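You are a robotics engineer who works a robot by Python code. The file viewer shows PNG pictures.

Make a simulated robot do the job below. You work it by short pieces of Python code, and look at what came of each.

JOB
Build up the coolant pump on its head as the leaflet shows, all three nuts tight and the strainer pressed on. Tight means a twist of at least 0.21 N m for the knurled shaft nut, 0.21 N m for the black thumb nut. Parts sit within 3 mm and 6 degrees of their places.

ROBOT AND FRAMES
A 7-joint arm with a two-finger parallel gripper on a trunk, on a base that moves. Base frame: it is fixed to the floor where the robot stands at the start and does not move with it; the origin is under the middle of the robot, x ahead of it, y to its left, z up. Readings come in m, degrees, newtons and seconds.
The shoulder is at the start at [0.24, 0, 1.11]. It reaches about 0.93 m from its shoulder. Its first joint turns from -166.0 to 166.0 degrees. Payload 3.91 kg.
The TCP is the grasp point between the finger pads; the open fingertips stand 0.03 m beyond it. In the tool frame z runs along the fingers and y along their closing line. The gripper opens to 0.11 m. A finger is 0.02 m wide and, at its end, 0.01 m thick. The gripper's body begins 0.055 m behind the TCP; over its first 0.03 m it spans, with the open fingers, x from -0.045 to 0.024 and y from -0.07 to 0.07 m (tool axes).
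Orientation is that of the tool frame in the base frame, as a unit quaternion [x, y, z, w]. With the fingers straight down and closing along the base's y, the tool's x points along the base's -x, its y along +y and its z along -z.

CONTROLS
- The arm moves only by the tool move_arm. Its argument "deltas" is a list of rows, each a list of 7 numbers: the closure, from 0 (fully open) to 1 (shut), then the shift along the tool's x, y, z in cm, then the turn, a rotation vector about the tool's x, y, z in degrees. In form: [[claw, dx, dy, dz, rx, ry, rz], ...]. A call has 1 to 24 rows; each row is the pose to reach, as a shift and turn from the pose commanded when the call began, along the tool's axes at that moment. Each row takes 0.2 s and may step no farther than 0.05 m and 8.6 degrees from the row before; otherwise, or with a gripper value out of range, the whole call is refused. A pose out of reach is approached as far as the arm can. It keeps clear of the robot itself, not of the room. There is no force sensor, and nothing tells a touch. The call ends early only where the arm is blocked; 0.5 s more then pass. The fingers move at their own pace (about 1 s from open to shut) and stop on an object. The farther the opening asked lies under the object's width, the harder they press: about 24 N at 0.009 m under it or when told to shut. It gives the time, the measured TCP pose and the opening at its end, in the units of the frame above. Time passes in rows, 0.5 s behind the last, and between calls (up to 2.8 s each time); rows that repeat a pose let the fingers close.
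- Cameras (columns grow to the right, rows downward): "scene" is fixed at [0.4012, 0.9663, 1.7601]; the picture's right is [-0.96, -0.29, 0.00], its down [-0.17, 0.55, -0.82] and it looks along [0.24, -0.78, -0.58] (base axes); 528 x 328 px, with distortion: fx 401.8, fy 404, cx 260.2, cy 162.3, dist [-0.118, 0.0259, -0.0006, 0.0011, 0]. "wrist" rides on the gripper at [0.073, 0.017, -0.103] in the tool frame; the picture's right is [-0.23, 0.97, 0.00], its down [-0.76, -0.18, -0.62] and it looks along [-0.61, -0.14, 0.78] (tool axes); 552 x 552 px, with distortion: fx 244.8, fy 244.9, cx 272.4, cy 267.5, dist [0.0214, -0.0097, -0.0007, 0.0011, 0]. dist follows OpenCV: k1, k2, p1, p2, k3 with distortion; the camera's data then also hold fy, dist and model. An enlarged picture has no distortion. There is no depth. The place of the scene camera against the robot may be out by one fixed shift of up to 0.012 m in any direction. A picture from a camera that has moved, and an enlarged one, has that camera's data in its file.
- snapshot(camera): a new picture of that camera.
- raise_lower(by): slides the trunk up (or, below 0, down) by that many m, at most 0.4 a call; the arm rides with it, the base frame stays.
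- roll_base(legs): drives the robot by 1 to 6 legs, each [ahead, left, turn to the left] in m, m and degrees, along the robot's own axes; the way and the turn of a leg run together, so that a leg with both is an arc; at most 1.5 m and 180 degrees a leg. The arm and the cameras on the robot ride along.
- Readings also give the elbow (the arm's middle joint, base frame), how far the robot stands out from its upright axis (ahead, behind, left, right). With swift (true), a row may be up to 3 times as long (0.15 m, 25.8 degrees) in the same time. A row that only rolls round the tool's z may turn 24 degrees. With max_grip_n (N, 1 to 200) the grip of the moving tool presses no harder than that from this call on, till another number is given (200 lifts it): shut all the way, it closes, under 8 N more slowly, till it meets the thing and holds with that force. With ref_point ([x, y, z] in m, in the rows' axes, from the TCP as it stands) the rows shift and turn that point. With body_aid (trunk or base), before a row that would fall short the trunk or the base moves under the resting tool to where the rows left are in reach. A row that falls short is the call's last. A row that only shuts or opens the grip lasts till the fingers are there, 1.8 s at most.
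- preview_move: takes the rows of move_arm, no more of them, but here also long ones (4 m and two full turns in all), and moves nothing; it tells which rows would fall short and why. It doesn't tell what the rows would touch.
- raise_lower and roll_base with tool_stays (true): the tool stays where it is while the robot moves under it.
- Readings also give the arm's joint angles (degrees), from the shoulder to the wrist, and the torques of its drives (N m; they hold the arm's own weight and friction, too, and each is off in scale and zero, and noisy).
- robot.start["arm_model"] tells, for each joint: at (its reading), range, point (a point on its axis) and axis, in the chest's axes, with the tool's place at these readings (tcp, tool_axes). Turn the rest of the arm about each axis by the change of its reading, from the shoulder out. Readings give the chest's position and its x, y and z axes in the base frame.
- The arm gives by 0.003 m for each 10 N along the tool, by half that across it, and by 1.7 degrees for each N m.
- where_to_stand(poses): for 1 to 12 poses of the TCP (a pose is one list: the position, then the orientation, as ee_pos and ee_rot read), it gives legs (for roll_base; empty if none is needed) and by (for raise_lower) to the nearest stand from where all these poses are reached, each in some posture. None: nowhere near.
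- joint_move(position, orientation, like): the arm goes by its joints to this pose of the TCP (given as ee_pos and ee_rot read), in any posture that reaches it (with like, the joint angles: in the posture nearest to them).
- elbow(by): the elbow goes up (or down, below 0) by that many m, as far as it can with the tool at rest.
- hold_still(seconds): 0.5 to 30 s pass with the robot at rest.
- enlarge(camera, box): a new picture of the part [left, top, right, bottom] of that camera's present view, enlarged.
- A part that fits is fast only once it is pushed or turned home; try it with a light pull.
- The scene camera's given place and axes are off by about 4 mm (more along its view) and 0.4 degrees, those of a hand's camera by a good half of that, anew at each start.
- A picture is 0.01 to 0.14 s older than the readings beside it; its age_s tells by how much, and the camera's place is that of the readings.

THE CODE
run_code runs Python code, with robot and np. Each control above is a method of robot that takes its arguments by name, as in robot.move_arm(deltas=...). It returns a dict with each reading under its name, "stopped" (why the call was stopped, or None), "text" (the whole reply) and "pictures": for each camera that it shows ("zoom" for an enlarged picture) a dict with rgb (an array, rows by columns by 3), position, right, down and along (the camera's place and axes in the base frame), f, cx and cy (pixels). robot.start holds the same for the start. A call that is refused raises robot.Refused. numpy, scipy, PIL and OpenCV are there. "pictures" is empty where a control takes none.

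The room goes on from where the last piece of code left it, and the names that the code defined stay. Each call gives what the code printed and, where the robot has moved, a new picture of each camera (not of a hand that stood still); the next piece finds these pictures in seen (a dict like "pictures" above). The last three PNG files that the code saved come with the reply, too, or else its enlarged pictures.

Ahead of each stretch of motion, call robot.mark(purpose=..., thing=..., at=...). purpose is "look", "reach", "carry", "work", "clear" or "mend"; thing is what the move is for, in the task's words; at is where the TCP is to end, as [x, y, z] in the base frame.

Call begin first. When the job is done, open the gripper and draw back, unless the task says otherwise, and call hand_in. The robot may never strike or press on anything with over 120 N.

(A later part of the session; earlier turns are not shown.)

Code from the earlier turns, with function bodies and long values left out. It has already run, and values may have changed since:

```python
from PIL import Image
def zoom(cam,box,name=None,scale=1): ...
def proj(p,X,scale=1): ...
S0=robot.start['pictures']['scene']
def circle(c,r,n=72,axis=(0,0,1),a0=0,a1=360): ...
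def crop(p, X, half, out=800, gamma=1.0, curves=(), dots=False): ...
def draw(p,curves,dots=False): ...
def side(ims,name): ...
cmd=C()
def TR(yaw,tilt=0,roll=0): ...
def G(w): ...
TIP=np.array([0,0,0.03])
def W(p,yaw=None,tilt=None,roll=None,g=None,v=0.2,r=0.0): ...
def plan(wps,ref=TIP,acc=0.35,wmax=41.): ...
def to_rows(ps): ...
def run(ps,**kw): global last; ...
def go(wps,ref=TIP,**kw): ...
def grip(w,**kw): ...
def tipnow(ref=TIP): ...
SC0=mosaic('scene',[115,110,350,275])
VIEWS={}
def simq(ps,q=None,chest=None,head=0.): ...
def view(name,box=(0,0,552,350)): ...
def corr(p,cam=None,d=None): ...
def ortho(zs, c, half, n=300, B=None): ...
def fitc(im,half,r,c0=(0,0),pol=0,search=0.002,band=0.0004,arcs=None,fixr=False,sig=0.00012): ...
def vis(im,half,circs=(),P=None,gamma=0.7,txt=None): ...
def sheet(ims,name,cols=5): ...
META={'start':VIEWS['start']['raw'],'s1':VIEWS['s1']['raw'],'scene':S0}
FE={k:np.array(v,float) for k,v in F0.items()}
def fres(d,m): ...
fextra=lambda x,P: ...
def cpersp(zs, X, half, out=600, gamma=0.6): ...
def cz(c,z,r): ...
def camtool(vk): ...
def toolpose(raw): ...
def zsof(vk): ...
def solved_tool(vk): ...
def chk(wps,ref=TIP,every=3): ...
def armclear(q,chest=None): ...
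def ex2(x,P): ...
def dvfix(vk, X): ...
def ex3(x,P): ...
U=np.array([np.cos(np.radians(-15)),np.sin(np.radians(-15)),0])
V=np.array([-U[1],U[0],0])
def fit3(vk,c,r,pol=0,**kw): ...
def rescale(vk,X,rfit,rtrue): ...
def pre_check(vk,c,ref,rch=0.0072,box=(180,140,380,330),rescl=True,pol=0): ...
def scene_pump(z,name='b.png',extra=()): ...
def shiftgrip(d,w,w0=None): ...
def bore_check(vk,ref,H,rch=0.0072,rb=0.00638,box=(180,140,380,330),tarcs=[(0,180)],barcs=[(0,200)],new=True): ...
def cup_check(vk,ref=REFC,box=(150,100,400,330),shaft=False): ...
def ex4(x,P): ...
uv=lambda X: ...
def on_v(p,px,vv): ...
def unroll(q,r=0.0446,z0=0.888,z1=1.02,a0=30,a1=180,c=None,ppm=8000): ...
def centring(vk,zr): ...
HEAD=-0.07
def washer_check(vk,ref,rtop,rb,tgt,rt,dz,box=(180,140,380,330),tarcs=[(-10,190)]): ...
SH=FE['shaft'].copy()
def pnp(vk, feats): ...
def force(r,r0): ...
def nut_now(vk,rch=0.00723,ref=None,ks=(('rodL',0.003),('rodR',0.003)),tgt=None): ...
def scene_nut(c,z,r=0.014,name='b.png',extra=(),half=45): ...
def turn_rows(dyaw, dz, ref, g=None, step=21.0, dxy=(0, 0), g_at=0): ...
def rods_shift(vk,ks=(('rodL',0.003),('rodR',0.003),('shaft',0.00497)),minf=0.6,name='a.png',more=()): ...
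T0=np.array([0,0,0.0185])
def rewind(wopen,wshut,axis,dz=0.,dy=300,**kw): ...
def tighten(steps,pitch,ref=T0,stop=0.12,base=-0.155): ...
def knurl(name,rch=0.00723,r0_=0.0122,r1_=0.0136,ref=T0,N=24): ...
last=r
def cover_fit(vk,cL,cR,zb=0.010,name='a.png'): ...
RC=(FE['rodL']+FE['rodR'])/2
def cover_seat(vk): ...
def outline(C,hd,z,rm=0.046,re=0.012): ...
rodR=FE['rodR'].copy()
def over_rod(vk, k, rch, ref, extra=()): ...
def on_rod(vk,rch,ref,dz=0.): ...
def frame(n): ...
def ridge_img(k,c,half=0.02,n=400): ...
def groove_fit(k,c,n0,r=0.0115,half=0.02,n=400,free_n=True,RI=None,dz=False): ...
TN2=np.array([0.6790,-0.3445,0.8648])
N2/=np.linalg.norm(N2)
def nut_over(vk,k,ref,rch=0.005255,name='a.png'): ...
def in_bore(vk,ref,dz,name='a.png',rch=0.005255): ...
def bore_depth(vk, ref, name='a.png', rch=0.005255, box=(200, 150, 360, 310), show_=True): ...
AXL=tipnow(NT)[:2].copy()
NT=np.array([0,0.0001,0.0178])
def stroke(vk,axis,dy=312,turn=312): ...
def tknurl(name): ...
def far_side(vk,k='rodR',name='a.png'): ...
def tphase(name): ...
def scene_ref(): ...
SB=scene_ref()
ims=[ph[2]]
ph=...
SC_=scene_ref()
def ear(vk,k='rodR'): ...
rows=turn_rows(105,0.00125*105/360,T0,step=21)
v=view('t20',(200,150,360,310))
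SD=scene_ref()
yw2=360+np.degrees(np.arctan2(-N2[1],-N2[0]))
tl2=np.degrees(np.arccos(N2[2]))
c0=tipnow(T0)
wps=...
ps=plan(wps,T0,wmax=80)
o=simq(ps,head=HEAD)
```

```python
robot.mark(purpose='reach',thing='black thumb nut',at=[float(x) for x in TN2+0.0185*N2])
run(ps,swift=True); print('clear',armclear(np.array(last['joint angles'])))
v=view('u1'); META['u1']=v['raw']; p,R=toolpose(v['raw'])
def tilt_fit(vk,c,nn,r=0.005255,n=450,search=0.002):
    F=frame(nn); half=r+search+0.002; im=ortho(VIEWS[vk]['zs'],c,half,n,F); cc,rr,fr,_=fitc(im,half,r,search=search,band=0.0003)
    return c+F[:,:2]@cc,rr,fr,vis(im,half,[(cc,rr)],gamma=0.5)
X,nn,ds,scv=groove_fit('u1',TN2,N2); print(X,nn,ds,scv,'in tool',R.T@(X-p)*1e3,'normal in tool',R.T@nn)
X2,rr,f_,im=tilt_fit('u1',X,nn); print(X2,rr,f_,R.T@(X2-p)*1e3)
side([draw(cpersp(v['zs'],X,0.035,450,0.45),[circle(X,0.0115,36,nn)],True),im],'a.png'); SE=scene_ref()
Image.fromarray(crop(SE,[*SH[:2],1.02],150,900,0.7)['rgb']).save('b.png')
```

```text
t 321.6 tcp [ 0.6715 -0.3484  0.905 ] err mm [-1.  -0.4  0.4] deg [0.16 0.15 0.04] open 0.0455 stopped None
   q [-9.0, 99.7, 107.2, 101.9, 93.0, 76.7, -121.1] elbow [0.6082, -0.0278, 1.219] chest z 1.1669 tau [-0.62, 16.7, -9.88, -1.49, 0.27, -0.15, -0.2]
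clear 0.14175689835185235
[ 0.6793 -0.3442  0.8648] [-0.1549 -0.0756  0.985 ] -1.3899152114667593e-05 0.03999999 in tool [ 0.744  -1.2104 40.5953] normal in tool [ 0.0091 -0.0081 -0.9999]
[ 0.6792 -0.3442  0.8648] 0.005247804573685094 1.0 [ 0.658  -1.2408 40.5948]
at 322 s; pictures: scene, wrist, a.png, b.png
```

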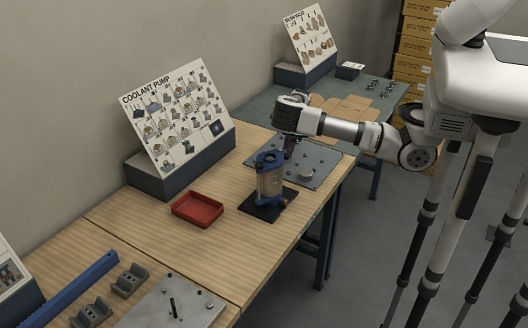

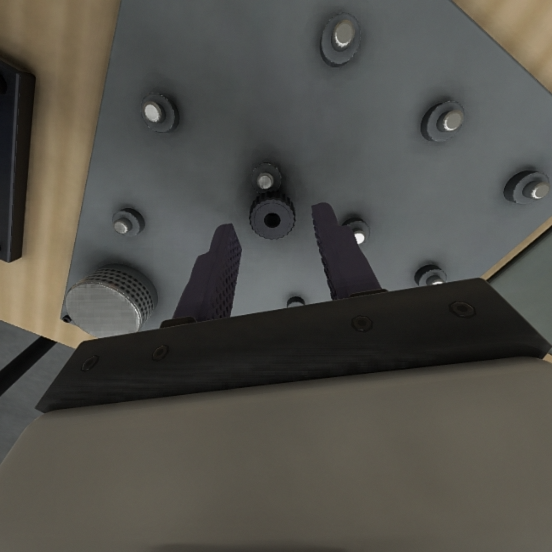

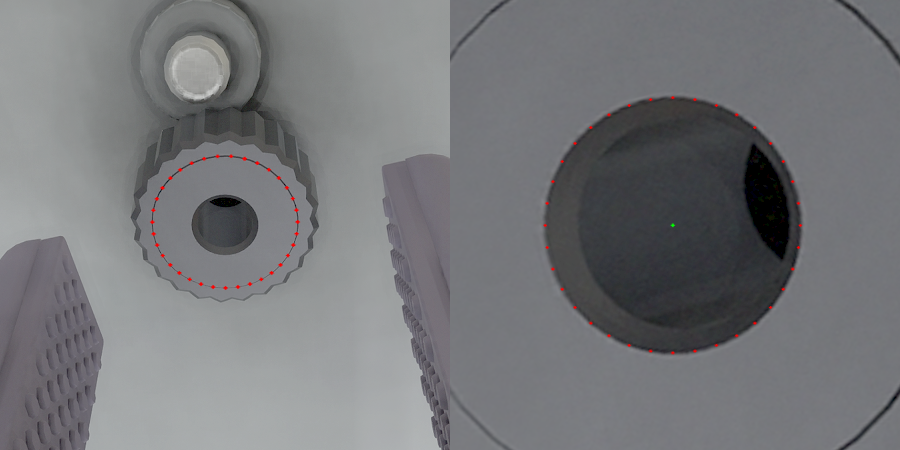

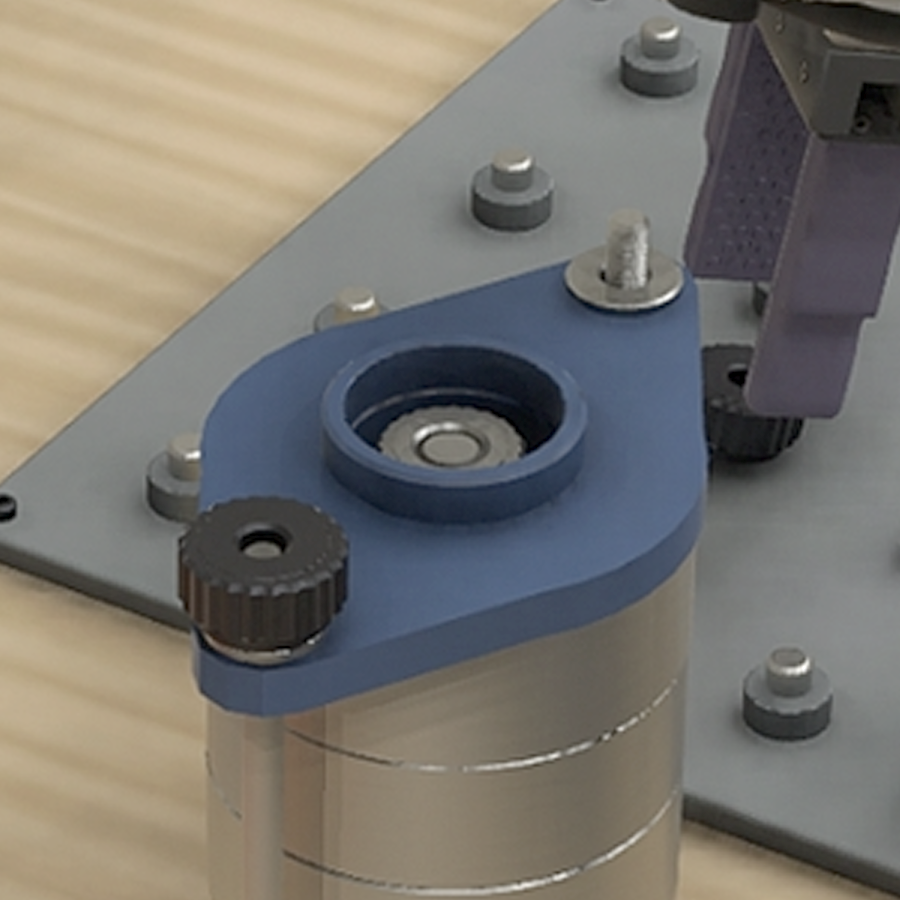

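```python
d=R.T@(X-p)-np.array([0,0.0001,0.0187]); c=tipnow(T0)+cmd.R@d
go([W(c,tilt=tl2-0.2,g=G(0.040),v=0.07)],T0)
grip(0.019)
v=view('u2',(200,150,360,310)); META['u2']=v['raw']; p,R=toolpose(v['raw'])
X2,rr,f_,im=tilt_fit('u2',p+R@T0,-R[:,2]); X2=rescale('u2',X2,rr,0.005255)
X,nn,ds,scv=groove_fit('u2',X2,-R[:,2]); inh=R.T@(X2-p); print('in tool',inh*1e3,rr,f_,'normal in tool',R.T@nn,ds,scv)
side([im,draw(cpersp(v['zs'],X,0.025,450,0.45),[circle(X,0.0115,36,nn)],True)],'b.png')
c1=tipnow(T0); hov=rodR+[-0.001,0,0.028]-0.013*TR(446)[:,0]
wps=[W(c1+0.025*N2,v=0.08,r=0.008),W(np.r_[(RC-0.18*V+0.02*U)[:2],1.085],yaw=430,tilt=2,r=0.08),W(hov,yaw=446,tilt=0,v=0.15)]
ps=plan(wps,T0); o=simq(ps,head=HEAD)
for (p_,a,g),(q,e) in zip(ps,o):
    x=p_+TR(*a)@np.array([0,0,0.0345]); print(np.round([(x-RC)@U,(x-RC)@V,x[2]],3),round(a[0]),np.round(q),round(armclear(q),3))
t=robot.preview_move(deltas=to_rows(ps))['text']; print(t)
if 'every row' in t and abs(last['opening']-0.029)<0.001 and np.linalg.norm((R.T@nn)[:2])<0.04:
    robot.mark(purpose='carry',thing='black thumb nut',at=[float(rodR[0]),float(rodR[1]),1.06])
    run(ps); NT=inh.copy(); d=nut_over('u3','rodR',NT)
```

```text
t 322.9 tcp [ 0.6761 -0.3444  0.8813] err mm [ 0.   0.2 -1.9] deg [ 0.26 -0.03  0.04] open 0.0403 stopped None
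   q [-8.9, 98.0, 109.1, 101.2, 94.9, 75.2, -121.1] elbow [0.6052, -0.0258, 1.2067] chest z 1.1669 tau [-0.77, 17.14, -10.08, -1.23, 0.09, 0.04, -0.12]
t 323.6 tcp [ 0.6761 -0.3443  0.8815] err mm [ 0.   0.3 -1.7] deg [ 0.26 -0.03  0.04] open 0.0291 stopped None
   q [-8.9, 98.0, 109.1, 101.2, 94.9, 75.2, -121.1] elbow [0.6091, -0.023, 1.2045] chest z 1.1669 tau [-0.29, 17.01, -9.88, -1.47, 0.21, -0.07, -0.19]
in tool [-0.0348  0.0109 17.95  ] 0.0052795556056023365 1.0 normal in tool [ 0.0038  0.0009 -1.    ] 0.0002678627036587051 0.03938813
[ 0.073 -0.253  0.856] 388 [  -9.   99.  108.  102.   94.   75. -121.] 0.13
[ 0.071 -0.254  0.872] 388 [ -10.  100.  107.  102.   93.   77. -121.] 0.142
[ 0.065 -0.246  0.896] 393 [ -12.  102.  105.  104.   90.   78. -124.] 0.156
[ 0.056 -0.233  0.929] 400 [ -15.  104.  101.  106.   85.   81. -130.] 0.177
[ 0.047 -0.22   0.965] 408 [ -18.  107.   97.  107.   80.   83. -135.] 0.201
[ 0.038 -0.206  1.   ] 415 [ -22.  110.   93.  108.   76.   85. -140.] 0.226
[ 0.028 -0.187  1.031] 423 [ -26.  112.   90.  110.   71.   86. -145.] 0.249
[ 0.019 -0.161  1.05 ] 431 [ -32.  113.   87.  112.   68.   86. -150.] 0.263
[ 0.012 -0.131  1.056] 437 [ -38.  114.   85.  114.   67.   86. -153.] 0.265
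[ 0.006 -0.103  1.053] 442 [ -43.  113.   85.  115.   67.   85. -155.] 0.26
[ 0.003 -0.083  1.049] 445 [ -46.  113.   85.  117.   67.   84. -155.] 0.254
[ 0.002 -0.077  1.047] 446 [ -47.  113.   85.  117.   67.   84. -156.] 0.252
every row is in reach
t 326.4 tcp [ 0.6576 -0.1536  1.0814] err mm [ 0.6  0.4 -0.5] deg [-0.07  0.25  0.19] open 0.0288 stopped None
   q [-46.7, 108.9, 82.5, 116.7, 69.7, 88.0, -157.0] elbow [0.5096, 0.1766, 1.289] chest z 1.1649 tau [-0.63, 13.83, -9.55, -3.32, -0.07, -0.21, -0.16]
nut r 5.258 0.91 in tool [-0.11  0.05 17.95]
   rodL [-2.5 -2.5  0. ] 2.97 0.0
   rodR [-0.72  0.95  0.  ] 2.926 0.87
   shaft [-0.68  1.03  0.  ] 7.226 1.0
   washer [-0.44  0.86  0.  ] 10.442 0.94
shift [ 0.68 -1.01 -0.15] rod - nut [  1.1   13.51 -27.84]
at 326 s; pictures: scene, wrist, b.png, a.png
```

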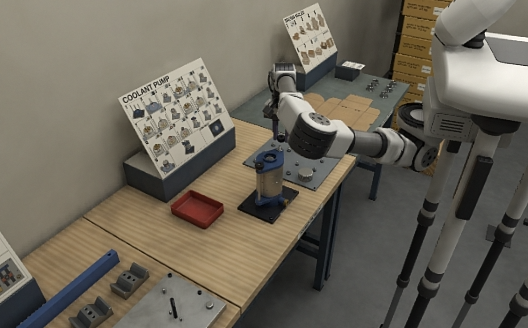

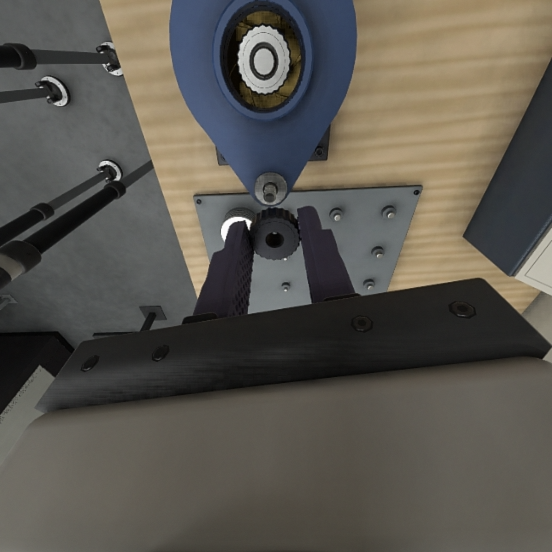

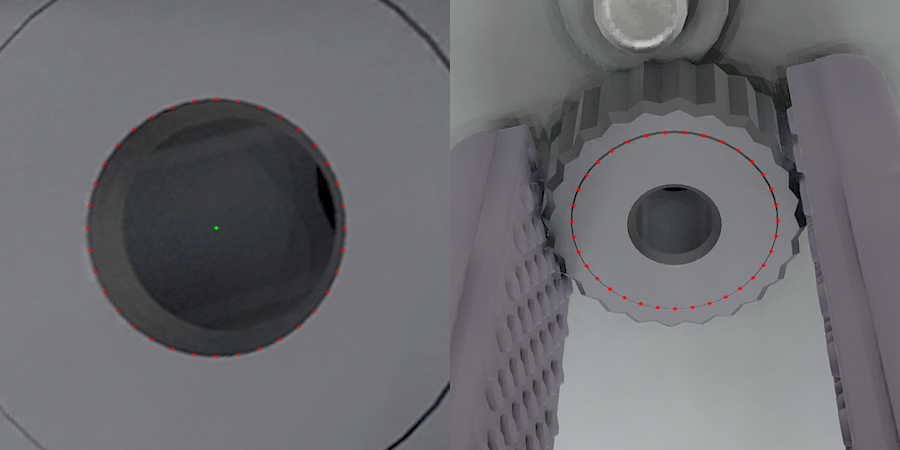

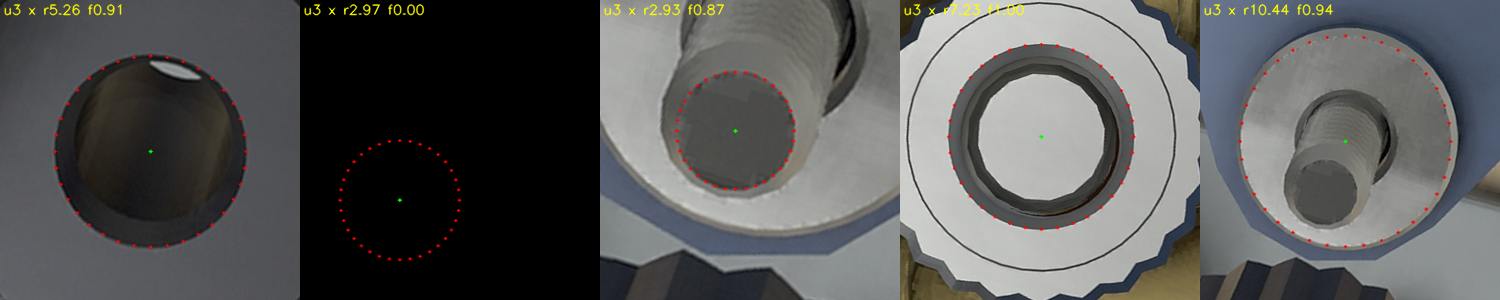

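```python
r0=last; top=tipnow(T0)+d
go([W(top+[0,0,0.0215],v=0.06,r=0.003),W(top+[0,0,0.0065],v=0.025)],T0); force(last,r0)
d4,o4,_=bore_depth('u4',NT); side([o4],'a.png')
```

```text
t 327.7 tcp [ 0.6581 -0.1395  1.0608] err mm [0.  1.  0.2] deg [0.01 0.16 0.19] open 0.0288 stopped None
   q [-48.5, 107.5, 84.6, 118.0, 71.9, 86.4, -155.9] elbow [0.5038, 0.1862, 1.2762] chest z 1.1651 tau [0.15, 12.13, -8.48, -2.6, 0.0, -0.2, -0.18]
   hand pushes with F [-0.  -0.9 -4.5] tau7 -0.02
u4 nut in tool [-0.13  0.06 17.95] r 5.244 tip edge 1.62 depth 7.44 nut top 1.0428
at 328 s; pictures: scene, wrist, a.png
```

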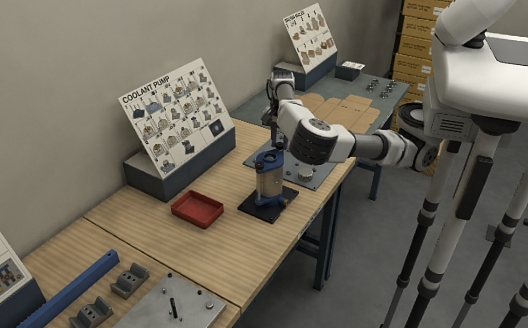

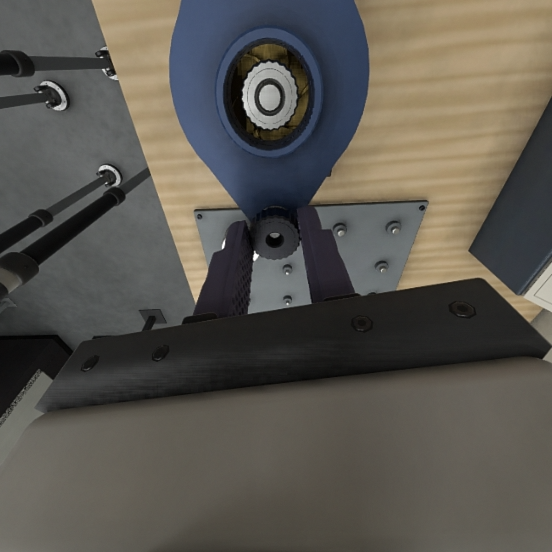

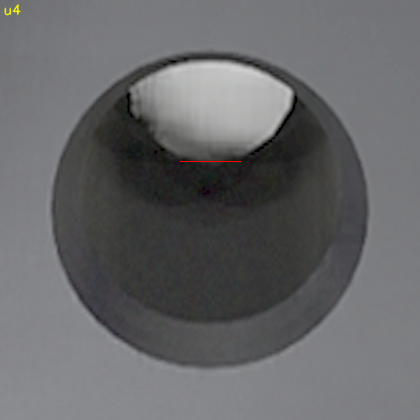

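```python
robot.mark(purpose='work',thing='black thumb nut',at=[float(rodR[0]),float(rodR[1]),1.056])
AXR=tipnow(NT)[:2]+np.array([0,-0.0001])
run(turn_rows(-316,-0.0006,NT,step=23.5),swift=True); force(last,r0)
dep,o,_=bore_depth('u5',NT); ims=[o4,o]; prevd=d4
for k in ('u6','u7','u8'):
    if not(0.0007<prevd-dep<0.0015) or abs(last['joint torques'][6]+0.13)>0.12: print('check'); break
    prevd=dep; dep,o,_=stroke(k,AXR,316,316); ims.append(o)
side([i[::2,::2] for i in ims],'a.png')
```

```text
t 331.4 tcp [ 0.6577 -0.1414  1.06  ] err mm [-0.4 -0.9  0. ] deg [0.  0.  0.1] open 0.0287 stopped None
   q [-46.6, 95.4, 78.0, 118.2, 79.4, 98.0, 156.9] elbow [0.5231, 0.1895, 1.2092] chest z 1.1671 tau [-0.14, 13.28, -10.07, -1.56, 0.13, -0.11, -0.14]
   hand pushes with F [-1.3 -0.4 -0.3] tau7 0.02
u5 nut in tool [-0.11  0.06 17.95] r 5.275 tip edge 1.02 depth 6.44 nut top 1.0418
t 336.0 tcp [ 0.6579 -0.1415  1.0598] err mm [-0.2 -0.9 -0.2] deg [0.01 0.16 0.03] open 0.0288 stopped None
   q [-48.8, 111.8, 87.2, 118.0, 69.2, 82.3, -154.5] elbow [0.4994, 0.1806, 1.301] chest z 1.1662 tau [-0.38, 12.68, -9.78, -4.08, 0.32, -0.27, -0.09]
t 339.6 tcp [ 0.6583 -0.1407  1.0592] err mm [ 0.2 -0.1  0.3] deg [-0.15 -0.06  0.05] open 0.0288 stopped None
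   q [-46.6, 94.8, 77.8, 118.4, 79.9, 98.3, 156.8] elbow [0.5217, 0.1896, 1.2055] chest z 1.1669 tau [0.03, 13.56, -10.16, -1.84, 0.14, -0.07, -0.17]
   hand pushes with F [-3.4 -0.4  1.3] tau7 -0.08
u6 nut in tool [ 0.02  0.03 17.95] r 5.283 tip edge 0.38 depth 5.36 nut top 1.0408
t 344.2 tcp [ 0.6584 -0.1411  1.0591] err mm [ 0.3 -0.5  0.2] deg [0.01 0.16 0.11] open 0.0289 stopped None
   q [-48.6, 110.5, 86.6, 118.1, 70.1, 83.4, -155.1] elbow [0.4986, 0.1831, 1.2916] chest z 1.167 tau [-0.77, 13.52, -9.83, -3.16, 0.16, -0.28, -0.18]
t 347.8 tcp [ 0.6581 -0.1401  1.0582] err mm [0.  0.5 0.4] deg [-0.06  0.15  0.1 ] open 0.0288 stopped None
   q [-46.4, 94.4, 77.5, 118.2, 80.0, 98.9, 156.8] elbow [0.5237, 0.1869, 1.2] chest z 1.1652 tau [-0.1, 13.67, -9.98, -1.61, 0.14, -0.08, -0.14]
   hand pushes with F [-1.9 -0.4  0.1] tau7 0.04
u7 nut in tool [ 0.05  0.01 17.95] r 5.288 tip edge -0.32 depth 4.22 nut top 1.0396
t 352.3 tcp [ 0.658  -0.1399  1.0587] err mm [-0.1  0.7  0.9] deg [0.   0.   0.11] open 0.0288 stopped None
   q [-48.6, 109.5, 86.4, 118.3, 71.1, 83.9, -155.4] elbow [0.5004, 0.1863, 1.2886] chest z 1.1667 tau [0.06, 12.9, -9.78, -3.66, 0.11, -0.3, -0.09]
t 355.9 tcp [ 0.659  -0.1405  1.0565] err mm [ 0.9  0.1 -0.2] deg [0.  0.  0.1] open 0.0288 stopped None
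   q [-46.4, 93.7, 77.9, 118.5, 80.8, 98.9, 156.7] elbow [0.5236, 0.1914, 1.1996] chest z 1.1702 tau [-0.06, 12.94, -9.31, -1.32, 0.05, -0.09, -0.19]
   hand pushes with F [-3.   0.3 -1.5] tau7 -0.1
u8 nut in tool [ 0.2   0.1  17.95] r 5.266 tip edge -0.98 depth 3.12 nut top 1.0385
at 356 s; pictures: scene, wrist, a.png
```

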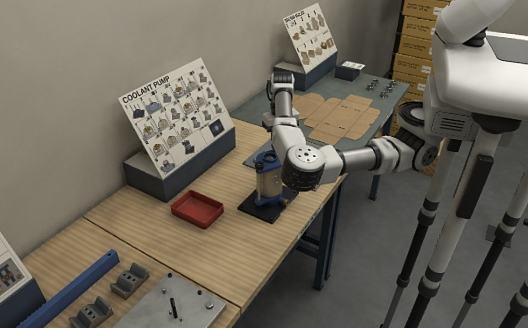

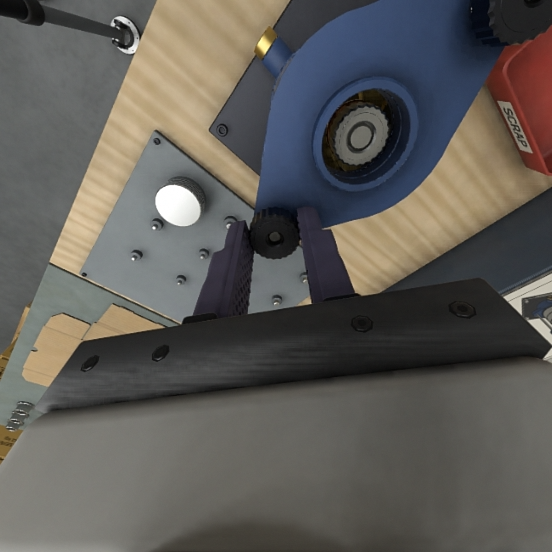

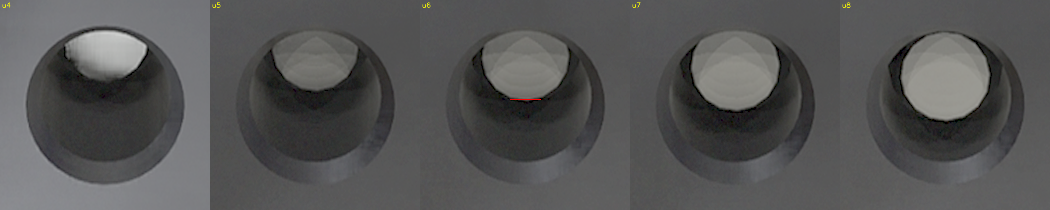

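```python
def look(k):
    v=view(k,(200,150,360,310)); META[k]=v['raw']; dep,o,_=bore_depth(k,NT); ph=tphase(k)
    print('   phase %.1f twist %.2f opening %s q7 %s'%(ph[0],last['joint torques'][6]+0.14,last['opening'],last['joint angles'][6])); return ph[0],dep,ph[2]
rewind(0.038,0.019,AXR,dy=316)
ph0,dep,im=look('u9'); ims=[im]
for i,s_ in enumerate((165,30,30,30)):
    run(turn_rows(-s_,-0.00125*s_/360,T0,step=23.5 if s_>50 else 15),swift=True)
    ph,dep,im=look('u1%d'%i); ims.append(im); slip=(ph-ph0+3)%(360/23)-3; ph0=ph; print('slip',round(slip,1))
    if slip>1.5 or last['joint torques'][6]>0.06: break
side(ims,'a.png')
```

```text
t 360.4 tcp [ 0.6579 -0.142   1.0565] err mm [-0.2 -1.4 -0.2] deg [-0.08  0.08  0.19] open 0.0289 stopped None
   q [-48.8, 111.9, 88.0, 118.4, 69.6, 81.4, -154.6] elbow [0.4954, 0.1809, 1.302] chest z 1.1669 tau [-0.53, 12.52, -9.44, -3.47, -0.08, -0.13, -0.1]
u9 nut in tool [-0.59  0.02 17.95] r 5.267 tip edge -1.02 depth 3.02 nut top 1.0384
   phase -0.8 twist 0.04 opening 0.0289 q7 -154.6
t 362.8 tcp [ 0.6589 -0.1399  1.0556] err mm [ 0.8  0.7 -0.5] deg [ 0.02 -0.16  0.12] open 0.0286 stopped None
   q [-46.9, 96.6, 78.6, 118.3, 78.8, 96.7, 6.1] elbow [0.5202, 0.1886, 1.2099] chest z 1.1625 tau [-0.07, 13.51, -9.87, -2.3, 0.18, -0.13, -0.02]
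u10 nut in tool [-0.52 -0.   17.95] r 5.305 tip edge -1.32 depth 2.56 nut top 1.0380
   phase -7.3 twist 0.12 opening 0.0286 q7 6.1
slip 9.2
at 363 s; pictures: scene, wrist, a.png
```

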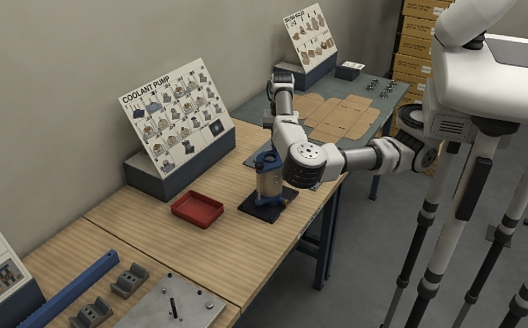

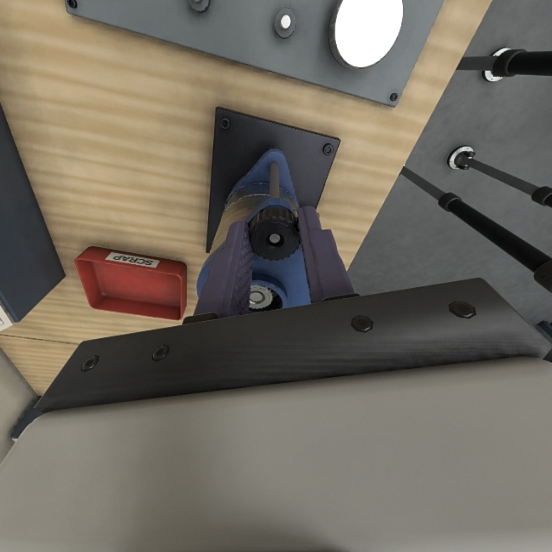

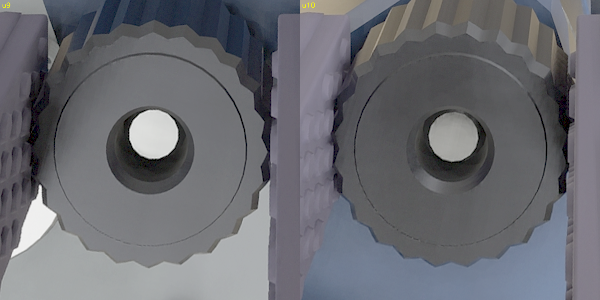

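```python
ims=[im]
for i,s_ in enumerate((24,24,24)):
    run(turn_rows(-s_,-0.00125*s_/360,T0,step=24),swift=True)
    ph,dep,im=look('u2%d'%i); ims.append(im); slip=(ph-ph0+3)%(360/23)-3; ph0=ph; print('slip',round(slip,1))
    if slip>1.5 or last['joint torques'][6]>0.16: break
side(ims,'a.png')
```

```text
t 363.3 tcp [ 0.6587 -0.1399  1.0556] err mm [ 0.6  0.7 -0.4] deg [-0.18 -0.14  0.25] open 0.0286 stopped None
   q [-46.6, 95.1, 77.7, 118.3, 79.7, 98.2, 29.6] elbow [0.5199, 0.1914, 1.2031] chest z 1.1625 tau [-0.1, 14.33, -9.56, -2.22, 0.17, 0.04, 0.03]
u20 nut in tool [-0.52  0.01 17.95] r 5.316 tip edge -1.35 depth 2.50 nut top 1.0379
   phase -7.2 twist 0.17 opening 0.0286 q7 29.6
slip 0.0
t 364.0 tcp [ 0.6585 -0.1398  1.0555] err mm [ 0.4  0.8 -0.5] deg [-0.21 -0.1   0.49] open 0.0286 stopped None
   q [-46.9, 96.5, 78.6, 118.3, 78.8, 96.7, 53.8] elbow [0.5197, 0.189, 1.2104] chest z 1.1627 tau [-0.54, 13.87, -10.39, -2.09, 0.39, -0.4, 0.1]
u21 nut in tool [-0.54  0.02 17.95] r 5.309 tip edge -1.38 depth 2.45 nut top 1.0379
   phase -6.5 twist 0.24 opening 0.0286 q7 53.8
slip 0.7
t 364.5 tcp [ 0.6586 -0.1395  1.0555] err mm [ 0.5  1.1 -0.4] deg [-0.17  0.19  0.55] open 0.0288 stopped None
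   q [-46.6, 94.9, 77.8, 118.2, 79.6, 98.3, 77.5] elbow [0.5172, 0.1894, 1.2022] chest z 1.1638 tau [0.17, 13.88, -10.11, -2.73, 0.58, -0.24, 0.16]
u22 nut in tool [-0.32 -0.01 17.95] r 5.308 tip edge -1.45 depth 2.36 nut top 1.0378
   phase -6.1 twist 0.30 opening 0.0288 q7 77.5
slip 0.4
at 365 s; pictures: scene, wrist, a.png
```

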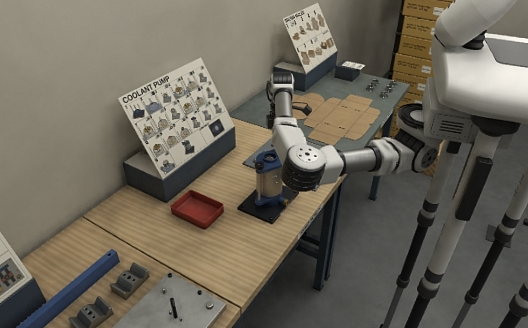

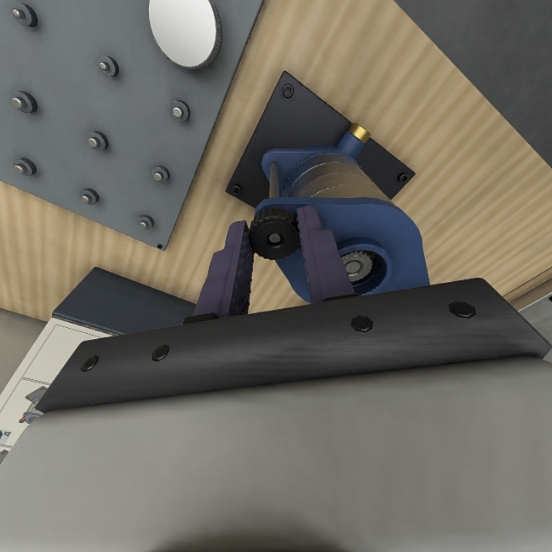

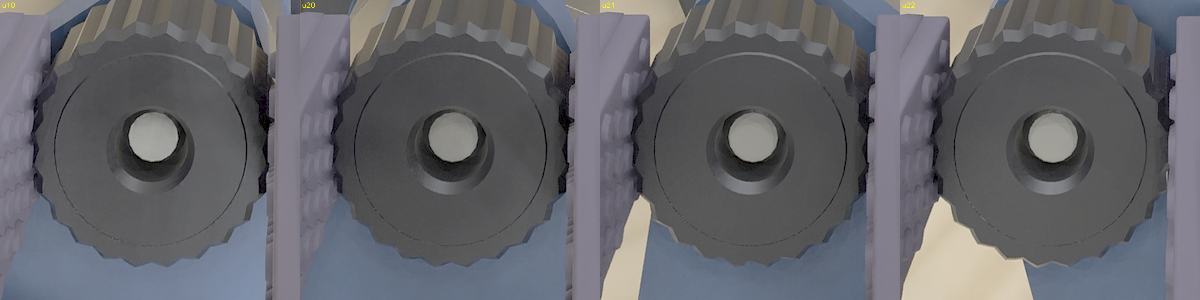

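```python
run(turn_rows(-12,-0.00004,T0,step=12),swift=True)
ph,dep,im=look('u23'); print('slip',round((ph-ph0+3)%(360/23)-3,1))
robot.mark(purpose='clear',thing='black thumb nut',at=[float(rodR[0]),float(rodR[1]),1.08])
grip(0.042)
v=view('u24',(200,150,360,310)); META['u24']=v['raw']; bore_depth('u24',NT)
c0=tipnow(T0); print(c0,cmd.yaw,AXL)
tl=np.array([*AXL,c0[2]+0.0002])
wps=[W(c0+[0,0,0.028],v=0.1,r=0.012),W(tl+[0,0,0.028],yaw=262,r=0.012),W(tl,yaw=265,v=0.07)]
ps=plan(wps,T0,wmax=80); o=simq(ps,head=HEAD)
for (p_,a,g),(q,e) in zip(ps,o):
    x=p_+TR(*a)@TIP; print(np.round([(x-RC)@U,(x-RC)@V,x[2]],4),round(a[0]),np.round(q),round(armclear(q),3))
side([im],'a.png')
```

```text
t 365.2 tcp [ 0.6587 -0.1395  1.0554] err mm [ 0.6  1.1 -0.4] deg [-0.03  0.23  0.49] open 0.0285 stopped None
   q [-46.6, 94.7, 78.5, 118.4, 80.1, 97.8, 89.5] elbow [0.5206, 0.1922, 1.2044] chest z 1.1684 tau [-0.26, 14.24, -10.0, -1.45, 0.07, -0.14, 0.13]
u23 nut in tool [-0.2   0.03 17.95] r 5.311 tip edge -1.45 depth 2.36 nut top 1.0378
   phase -5.6 twist 0.27 opening 0.0285 q7 89.5
slip 0.5
t 366.0 tcp [ 0.6587 -0.1395  1.0554] err mm [ 0.6  1.1 -0.4] deg [-0.02  0.11 -0.09] open 0.0424 stopped None
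   q [-46.6, 94.7, 78.4, 118.4, 80.1, 97.8, 90.1] elbow [0.5212, 0.1915, 1.2043] chest z 1.1683 tau [-0.29, 13.23, -9.88, -1.66, -0.02, -0.14, -0.11]
u24 nut in tool [-0.22  0.05 17.95] r 5.31 tip edge -1.45 depth 2.36 nut top 1.0378
[ 0.6581 -0.1406  1.0373] 197.0 [ 0.6904 -0.0166]
[-0.0008 -0.0637  1.0324] 197 [-47.  95.  78. 118.  79.  98.  90.] 0.228
[-0.0008 -0.0607  1.0508] 199 [-47.  97.  76. 117.  77. 100.  89.] 0.242
[-0.001  -0.038   1.0539] 210 [-50.  97.  76. 117.  77.  99.  81.] 0.246
[-0.0012 -0.0079  1.0539] 225 [-54.  98.  76. 116.  77.  99.  70.] 0.247
[-0.0014  0.0226  1.054 ] 241 [-57.  98.  77. 115.  77.  98.  59.] 0.249
[-0.0015  0.049   1.054 ] 254 [-60.  99.  77. 114.  77.  98.  50.] 0.25
[-0.0016  0.0639  1.0466] 263 [-62.  99.  79. 113.  77.  97.  44.] 0.244
[-0.0016  0.0644  1.0326] 264 [-62.  98.  80. 114.  79.  96.  42.] 0.231
[-0.0016  0.0644  1.026 ] 265 [-62.  98.  81. 114.  79.  95.  42.] 0.225
at 366 s; pictures: scene, wrist, a.png
```

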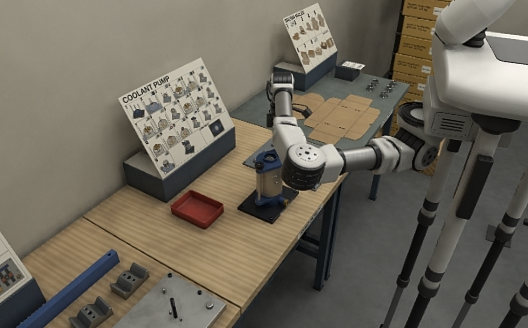

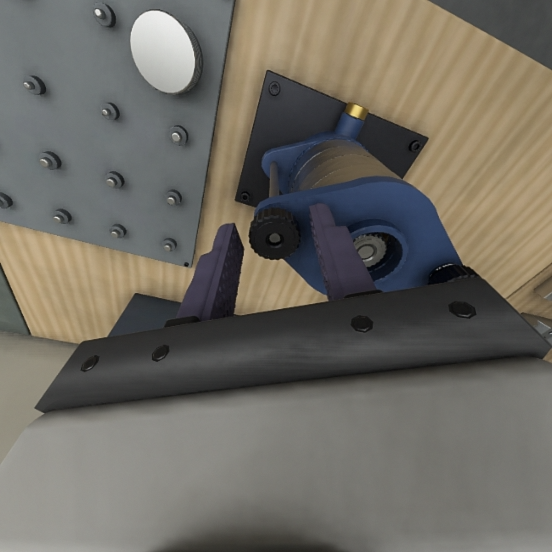

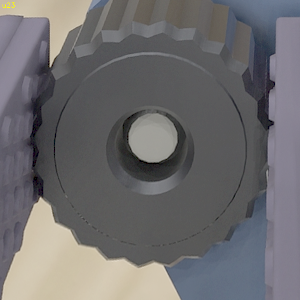

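```python
tl=np.array([AXL[0]+0.0006,AXL[1]-0.0003,c0[2]+0.0003])
robot.mark(purpose='reach',thing='black thumb nut',at=[float(tl[0]),float(tl[1]),1.056])
wps=[W(c0+[0,0,0.028],v=0.1,r=0.012),W(tl+[0,0,0.028],yaw=280,r=0.012),W(tl,yaw=284,v=0.07)]
run(plan(wps,T0,wmax=80),swift=True)
robot.mark(purpose='work',thing='black thumb nut',at=[float(tl[0]),float(tl[1]),1.056])
grip(0.019)
ph0,dep,im=look('t21'); ims=[im]
for i,s_ in enumerate((20,20,20)):
    run(turn_rows(-s_,-0.00125*s_/360,T0,step=24),swift=True)
    ph,dep,im=look('t3%d'%i); ims.append(im); slip=(ph-ph0+3)%(360/23)-3; ph0=ph; print('slip',round(slip,1))
    if slip>2.5: break
side(ims,'a.png')
```

```text
t 368.3 tcp [ 0.6926 -0.0175  1.0554] err mm [ 1.6 -0.6 -0.7] deg [ 0.02 -0.16  0.22] open 0.0424 stopped None
   q [-62.5, 103.5, 84.1, 113.8, 75.4, 89.8, 23.7] elbow [0.4421, 0.2501, 1.2538] chest z 1.164 tau [-0.1, 14.03, -10.25, -2.27, 0.06, -0.25, -0.18]
t 369.3 tcp [ 0.6925 -0.0177  1.0555] err mm [ 1.5 -0.8 -0.6] deg [-0.05 -0.25  0.13] open 0.0285 stopped None
   q [-62.5, 103.5, 84.1, 113.9, 75.4, 89.8, 23.7] elbow [0.4421, 0.2501, 1.2538] chest z 1.164 tau [-0.59, 13.85, -10.03, -2.5, 0.08, -0.27, -0.16]
t21 nut in tool [ 0.09 -0.02 17.95] r 5.316 tip edge -1.32 depth 2.58 nut top 1.0380
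   phase -5.0 twist -0.02 opening 0.0285 q7 23.7
t 369.9 tcp [ 0.6926 -0.0177  1.0555] err mm [ 1.6 -0.8 -0.6] deg [-0.01 -0.16  0.41] open 0.0289 stopped None
   q [-62.3, 101.8, 83.1, 113.8, 76.5, 91.4, 43.0] elbow [0.4439, 0.2506, 1.2416] chest z 1.164 tau [-0.12, 13.9, -10.12, -2.52, 0.12, -0.18, 0.08]
t30 nut in tool [ 0.06 -0.04 17.95] r 5.311 tip edge -1.32 depth 2.57 nut top 1.0380
   phase -4.9 twist 0.22 opening 0.0289 q7 43.0
slip 0.1
t 370.6 tcp [ 0.6927 -0.0177  1.0554] err mm [ 1.7 -0.8 -0.6] deg [-0.1  -0.06  0.58] open 0.0289 stopped None
   q [-62.1, 100.2, 82.1, 113.8, 77.4, 92.9, 62.6] elbow [0.4446, 0.2476, 1.2334] chest z 1.164 tau [0.1, 14.31, -9.91, -2.38, -0.08, 0.06, 0.07]
t31 nut in tool [ 0.08 -0.02 17.95] r 5.313 tip edge -1.35 depth 2.52 nut top 1.0379
   phase -4.9 twist 0.21 opening 0.0289 q7 62.6
slip 0.1
t 371.4 tcp [ 0.6928 -0.0177  1.0554] err mm [ 1.8 -0.8 -0.5] deg [-0.15  0.06  0.67] open 0.0289 stopped None
   q [-61.8, 98.7, 81.2, 113.7, 78.4, 94.4, 82.2] elbow [0.4468, 0.2504, 1.2257] chest z 1.164 tau [-0.66, 13.87, -10.35, -1.79, 0.13, -0.18, 0.21]
t32 nut in tool [ 0.08 -0.01 17.95] r 5.318 tip edge -1.38 depth 2.47 nut top 1.0379
   phase -5.1 twist 0.35 opening 0.0289 q7 82.2
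slip -0.3
at 371 s; pictures: scene, wrist, a.png
```

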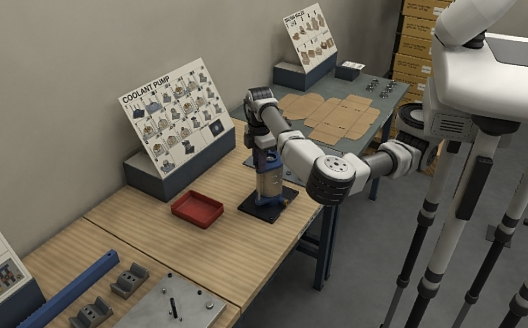

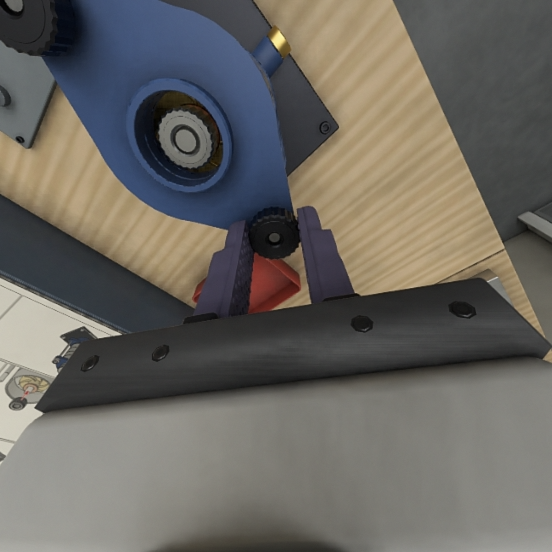

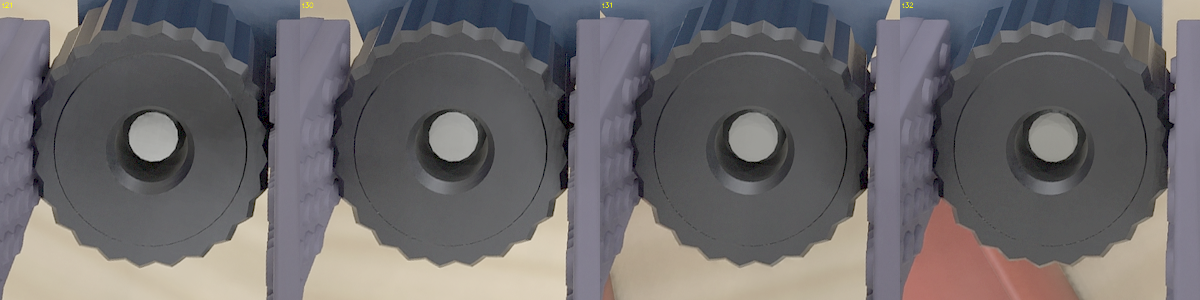

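```python
ims=[im]
run(turn_rows(-20,-0.00005,T0,step=24),swift=True)
ph,dep,im=look('t33'); ims.append(im); slip=(ph-ph0+3)%(360/23)-3; ph0=ph; print('slip',round(slip,1))
side(ims,'a.png')
# the strainer, from stored views
STR=np.array([0.577,-0.238,0.881]); ims=[]
for k in ('x1','x3','x8','x10','v5','k7','u1','t1','b1','x6'):
    try: ims.append(vis(ortho(VIEWS[k]['zs'],STR,0.04,300),0.04,[((0,0),0.028)],txt=k))
    except Exception as e: print(k,e)
sheet(ims,'b.png',5)
u,vv=proj(corr(S0,'scene'),STR)[0]
zs_=corr(zoom('scene',[int(u-44),int(vv-27),int(u+44),int(vv+27)]))
Image.fromarray(draw(crop(zs_,STR-[0,0,0.012],70,800,0.7),[cz(STR,0.881,0.028),cz(STR,0.8473,0.028)],True)).save('c.png')
```

```text
t 372.1 tcp [ 0.693  -0.0178  1.0553] err mm [ 2.  -0.9 -0.6] deg [-0.02  0.11  0.82] open 0.0286 stopped None
   q [-61.6, 97.4, 80.3, 113.7, 79.2, 95.7, 101.9] elbow [0.4503, 0.2492, 1.2198] chest z 1.164 tau [0.2, 13.99, -10.0, -1.78, -0.02, -0.05, 0.23]
t33 nut in tool [ 0.19 -0.03 17.95] r 5.318 tip edge -1.42 depth 2.42 nut top 1.0378
   phase -5.1 twist 0.37 opening 0.0286 q7 101.9
slip 0.0
at 372 s; pictures: scene, wrist, a.png, b.png, c.png
```

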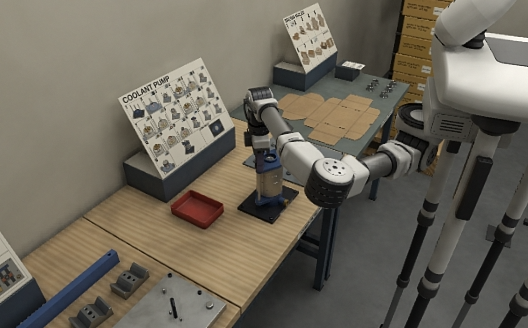

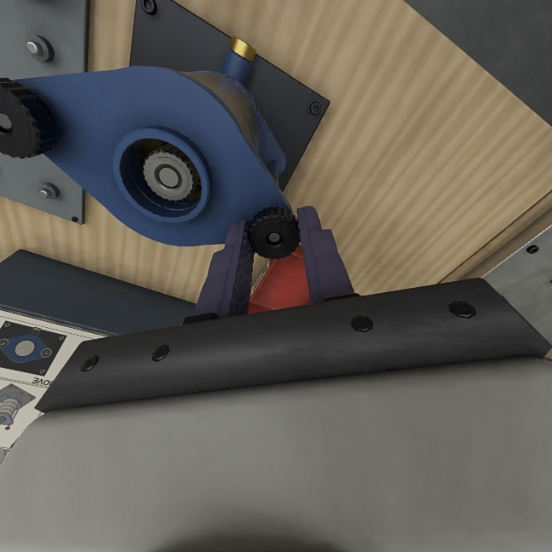

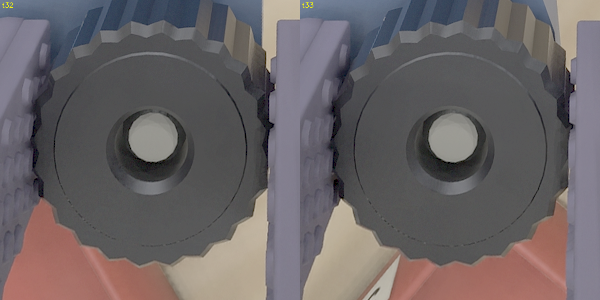

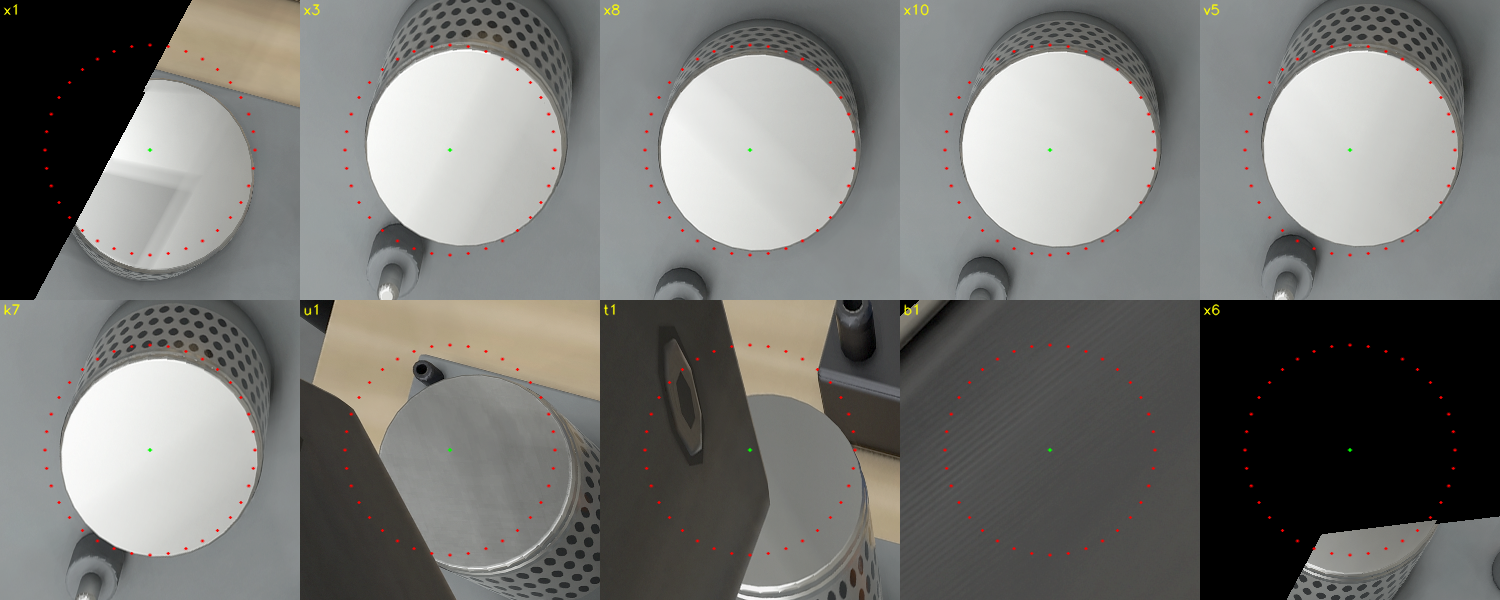

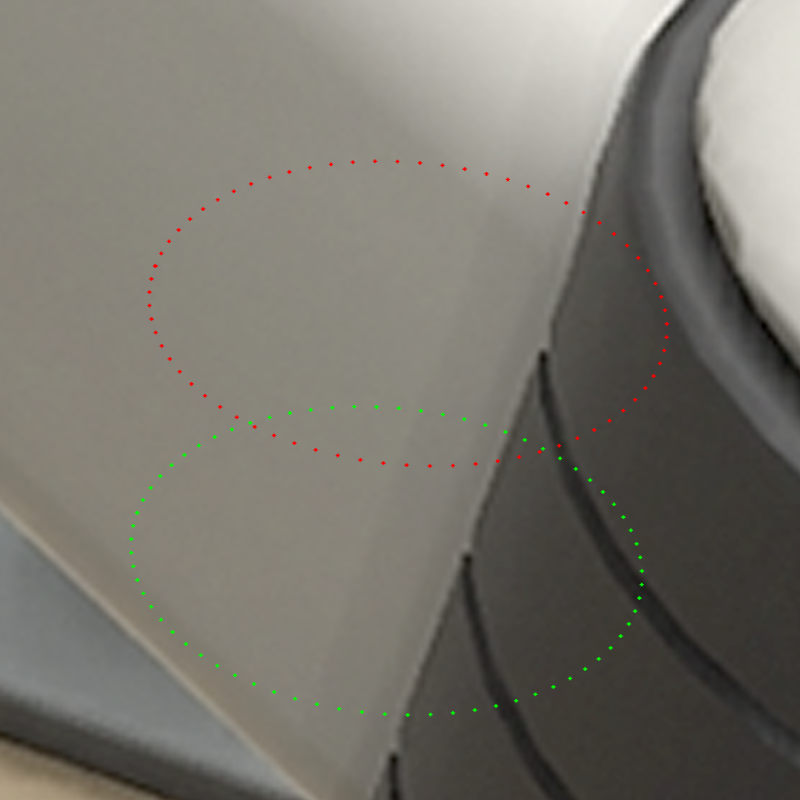

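```python
c=np.array([0.5795,-0.2400,0.8770]); rays=[];ims=[]
for k,arcs in (('x1',[(-110,60)]),('x3',None),('x8',None),('x10',None),('v5',None),('k7',None),('u1',[(-90,170)]),('t1',[(-80,80)])):
    X,rr,f_,im=fit3(k,c,0.0262,0,n=330,search=0.003,band=0.0005,arcs=arcs); ims.append(im); cam=corr(META[k])['position']; rays.append((cam,X,rr)); print(k,np.round(X,4),round(rr*1e3,2),round(f_,2),np.round(cam,3))
sheet(ims,'a.png',4)
A=np.zeros((3,3));b=np.zeros(3)
for o_,X,rr in rays:
    dd=(X-o_)/np.linalg.norm(X-o_); M=np.eye(3)-np.outer(dd,dd); A+=M; b+=M@o_
STR=np.linalg.solve(A,b); print(STR,[round(rr*(o_[2]-STR[2])/(o_[2]-X[2])*1e3,2) for o_,X,rr in rays])
ims=[]
for k in ('k7','x3','t1','x6'):
    ims.append(draw(cpersp(VIEWS[k]['zs'],STR-[0,0,0.012],0.04,450),[circle(STR,0.0262,48),cz(STR,0.8553,0.027),cz(STR,0.8473,0.027)],True))
side(ims,'b.png')
q=cpersp(SC0,STR-[0,0,0.012],0.045,800); Image.fromarray(draw(q,[circle(STR,0.0262,48),cz(STR,0.8553,0.027),cz(STR,0.8473,0.027)],True)).save('c.png')
```

```text
x1 [ 0.5792 -0.2432  0.877 ] 26.28 0.77 [ 0.564 -0.283  0.997]
x3 [ 0.5802 -0.2407  0.877 ] 26.43 0.73 [0.628 0.017 1.188]
x8 [ 0.579  -0.2404  0.877 ] 26.39 0.83 [ 0.593 -0.108  1.188]
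x10 [ 0.5794 -0.2397  0.877 ] 26.36 0.81 [ 0.592 -0.106  1.15 ]
v5 [ 0.5795 -0.2404  0.877 ] 26.39 0.78 [ 0.609 -0.046  1.15 ]
k7 [ 0.5787 -0.2435  0.877 ] 26.64 0.64 [ 0.632 -0.021  1.141]
u1 [ 0.5792 -0.2414  0.877 ] 26.84 0.57 [ 0.727 -0.339  1.016]
t1 [ 0.5794 -0.2411  0.877 ] 26.34 0.74 [ 0.643 -0.483  1.004]
[ 0.5793 -0.2414  0.8766] [np.float64(26.36), np.float64(26.47), np.float64(26.42), np.float64(26.4), np.float64(26.43), np.float64(26.68), np.float64(26.91), np.float64(26.42)]
at 372 s; pictures: a.png, b.png, c.png
```

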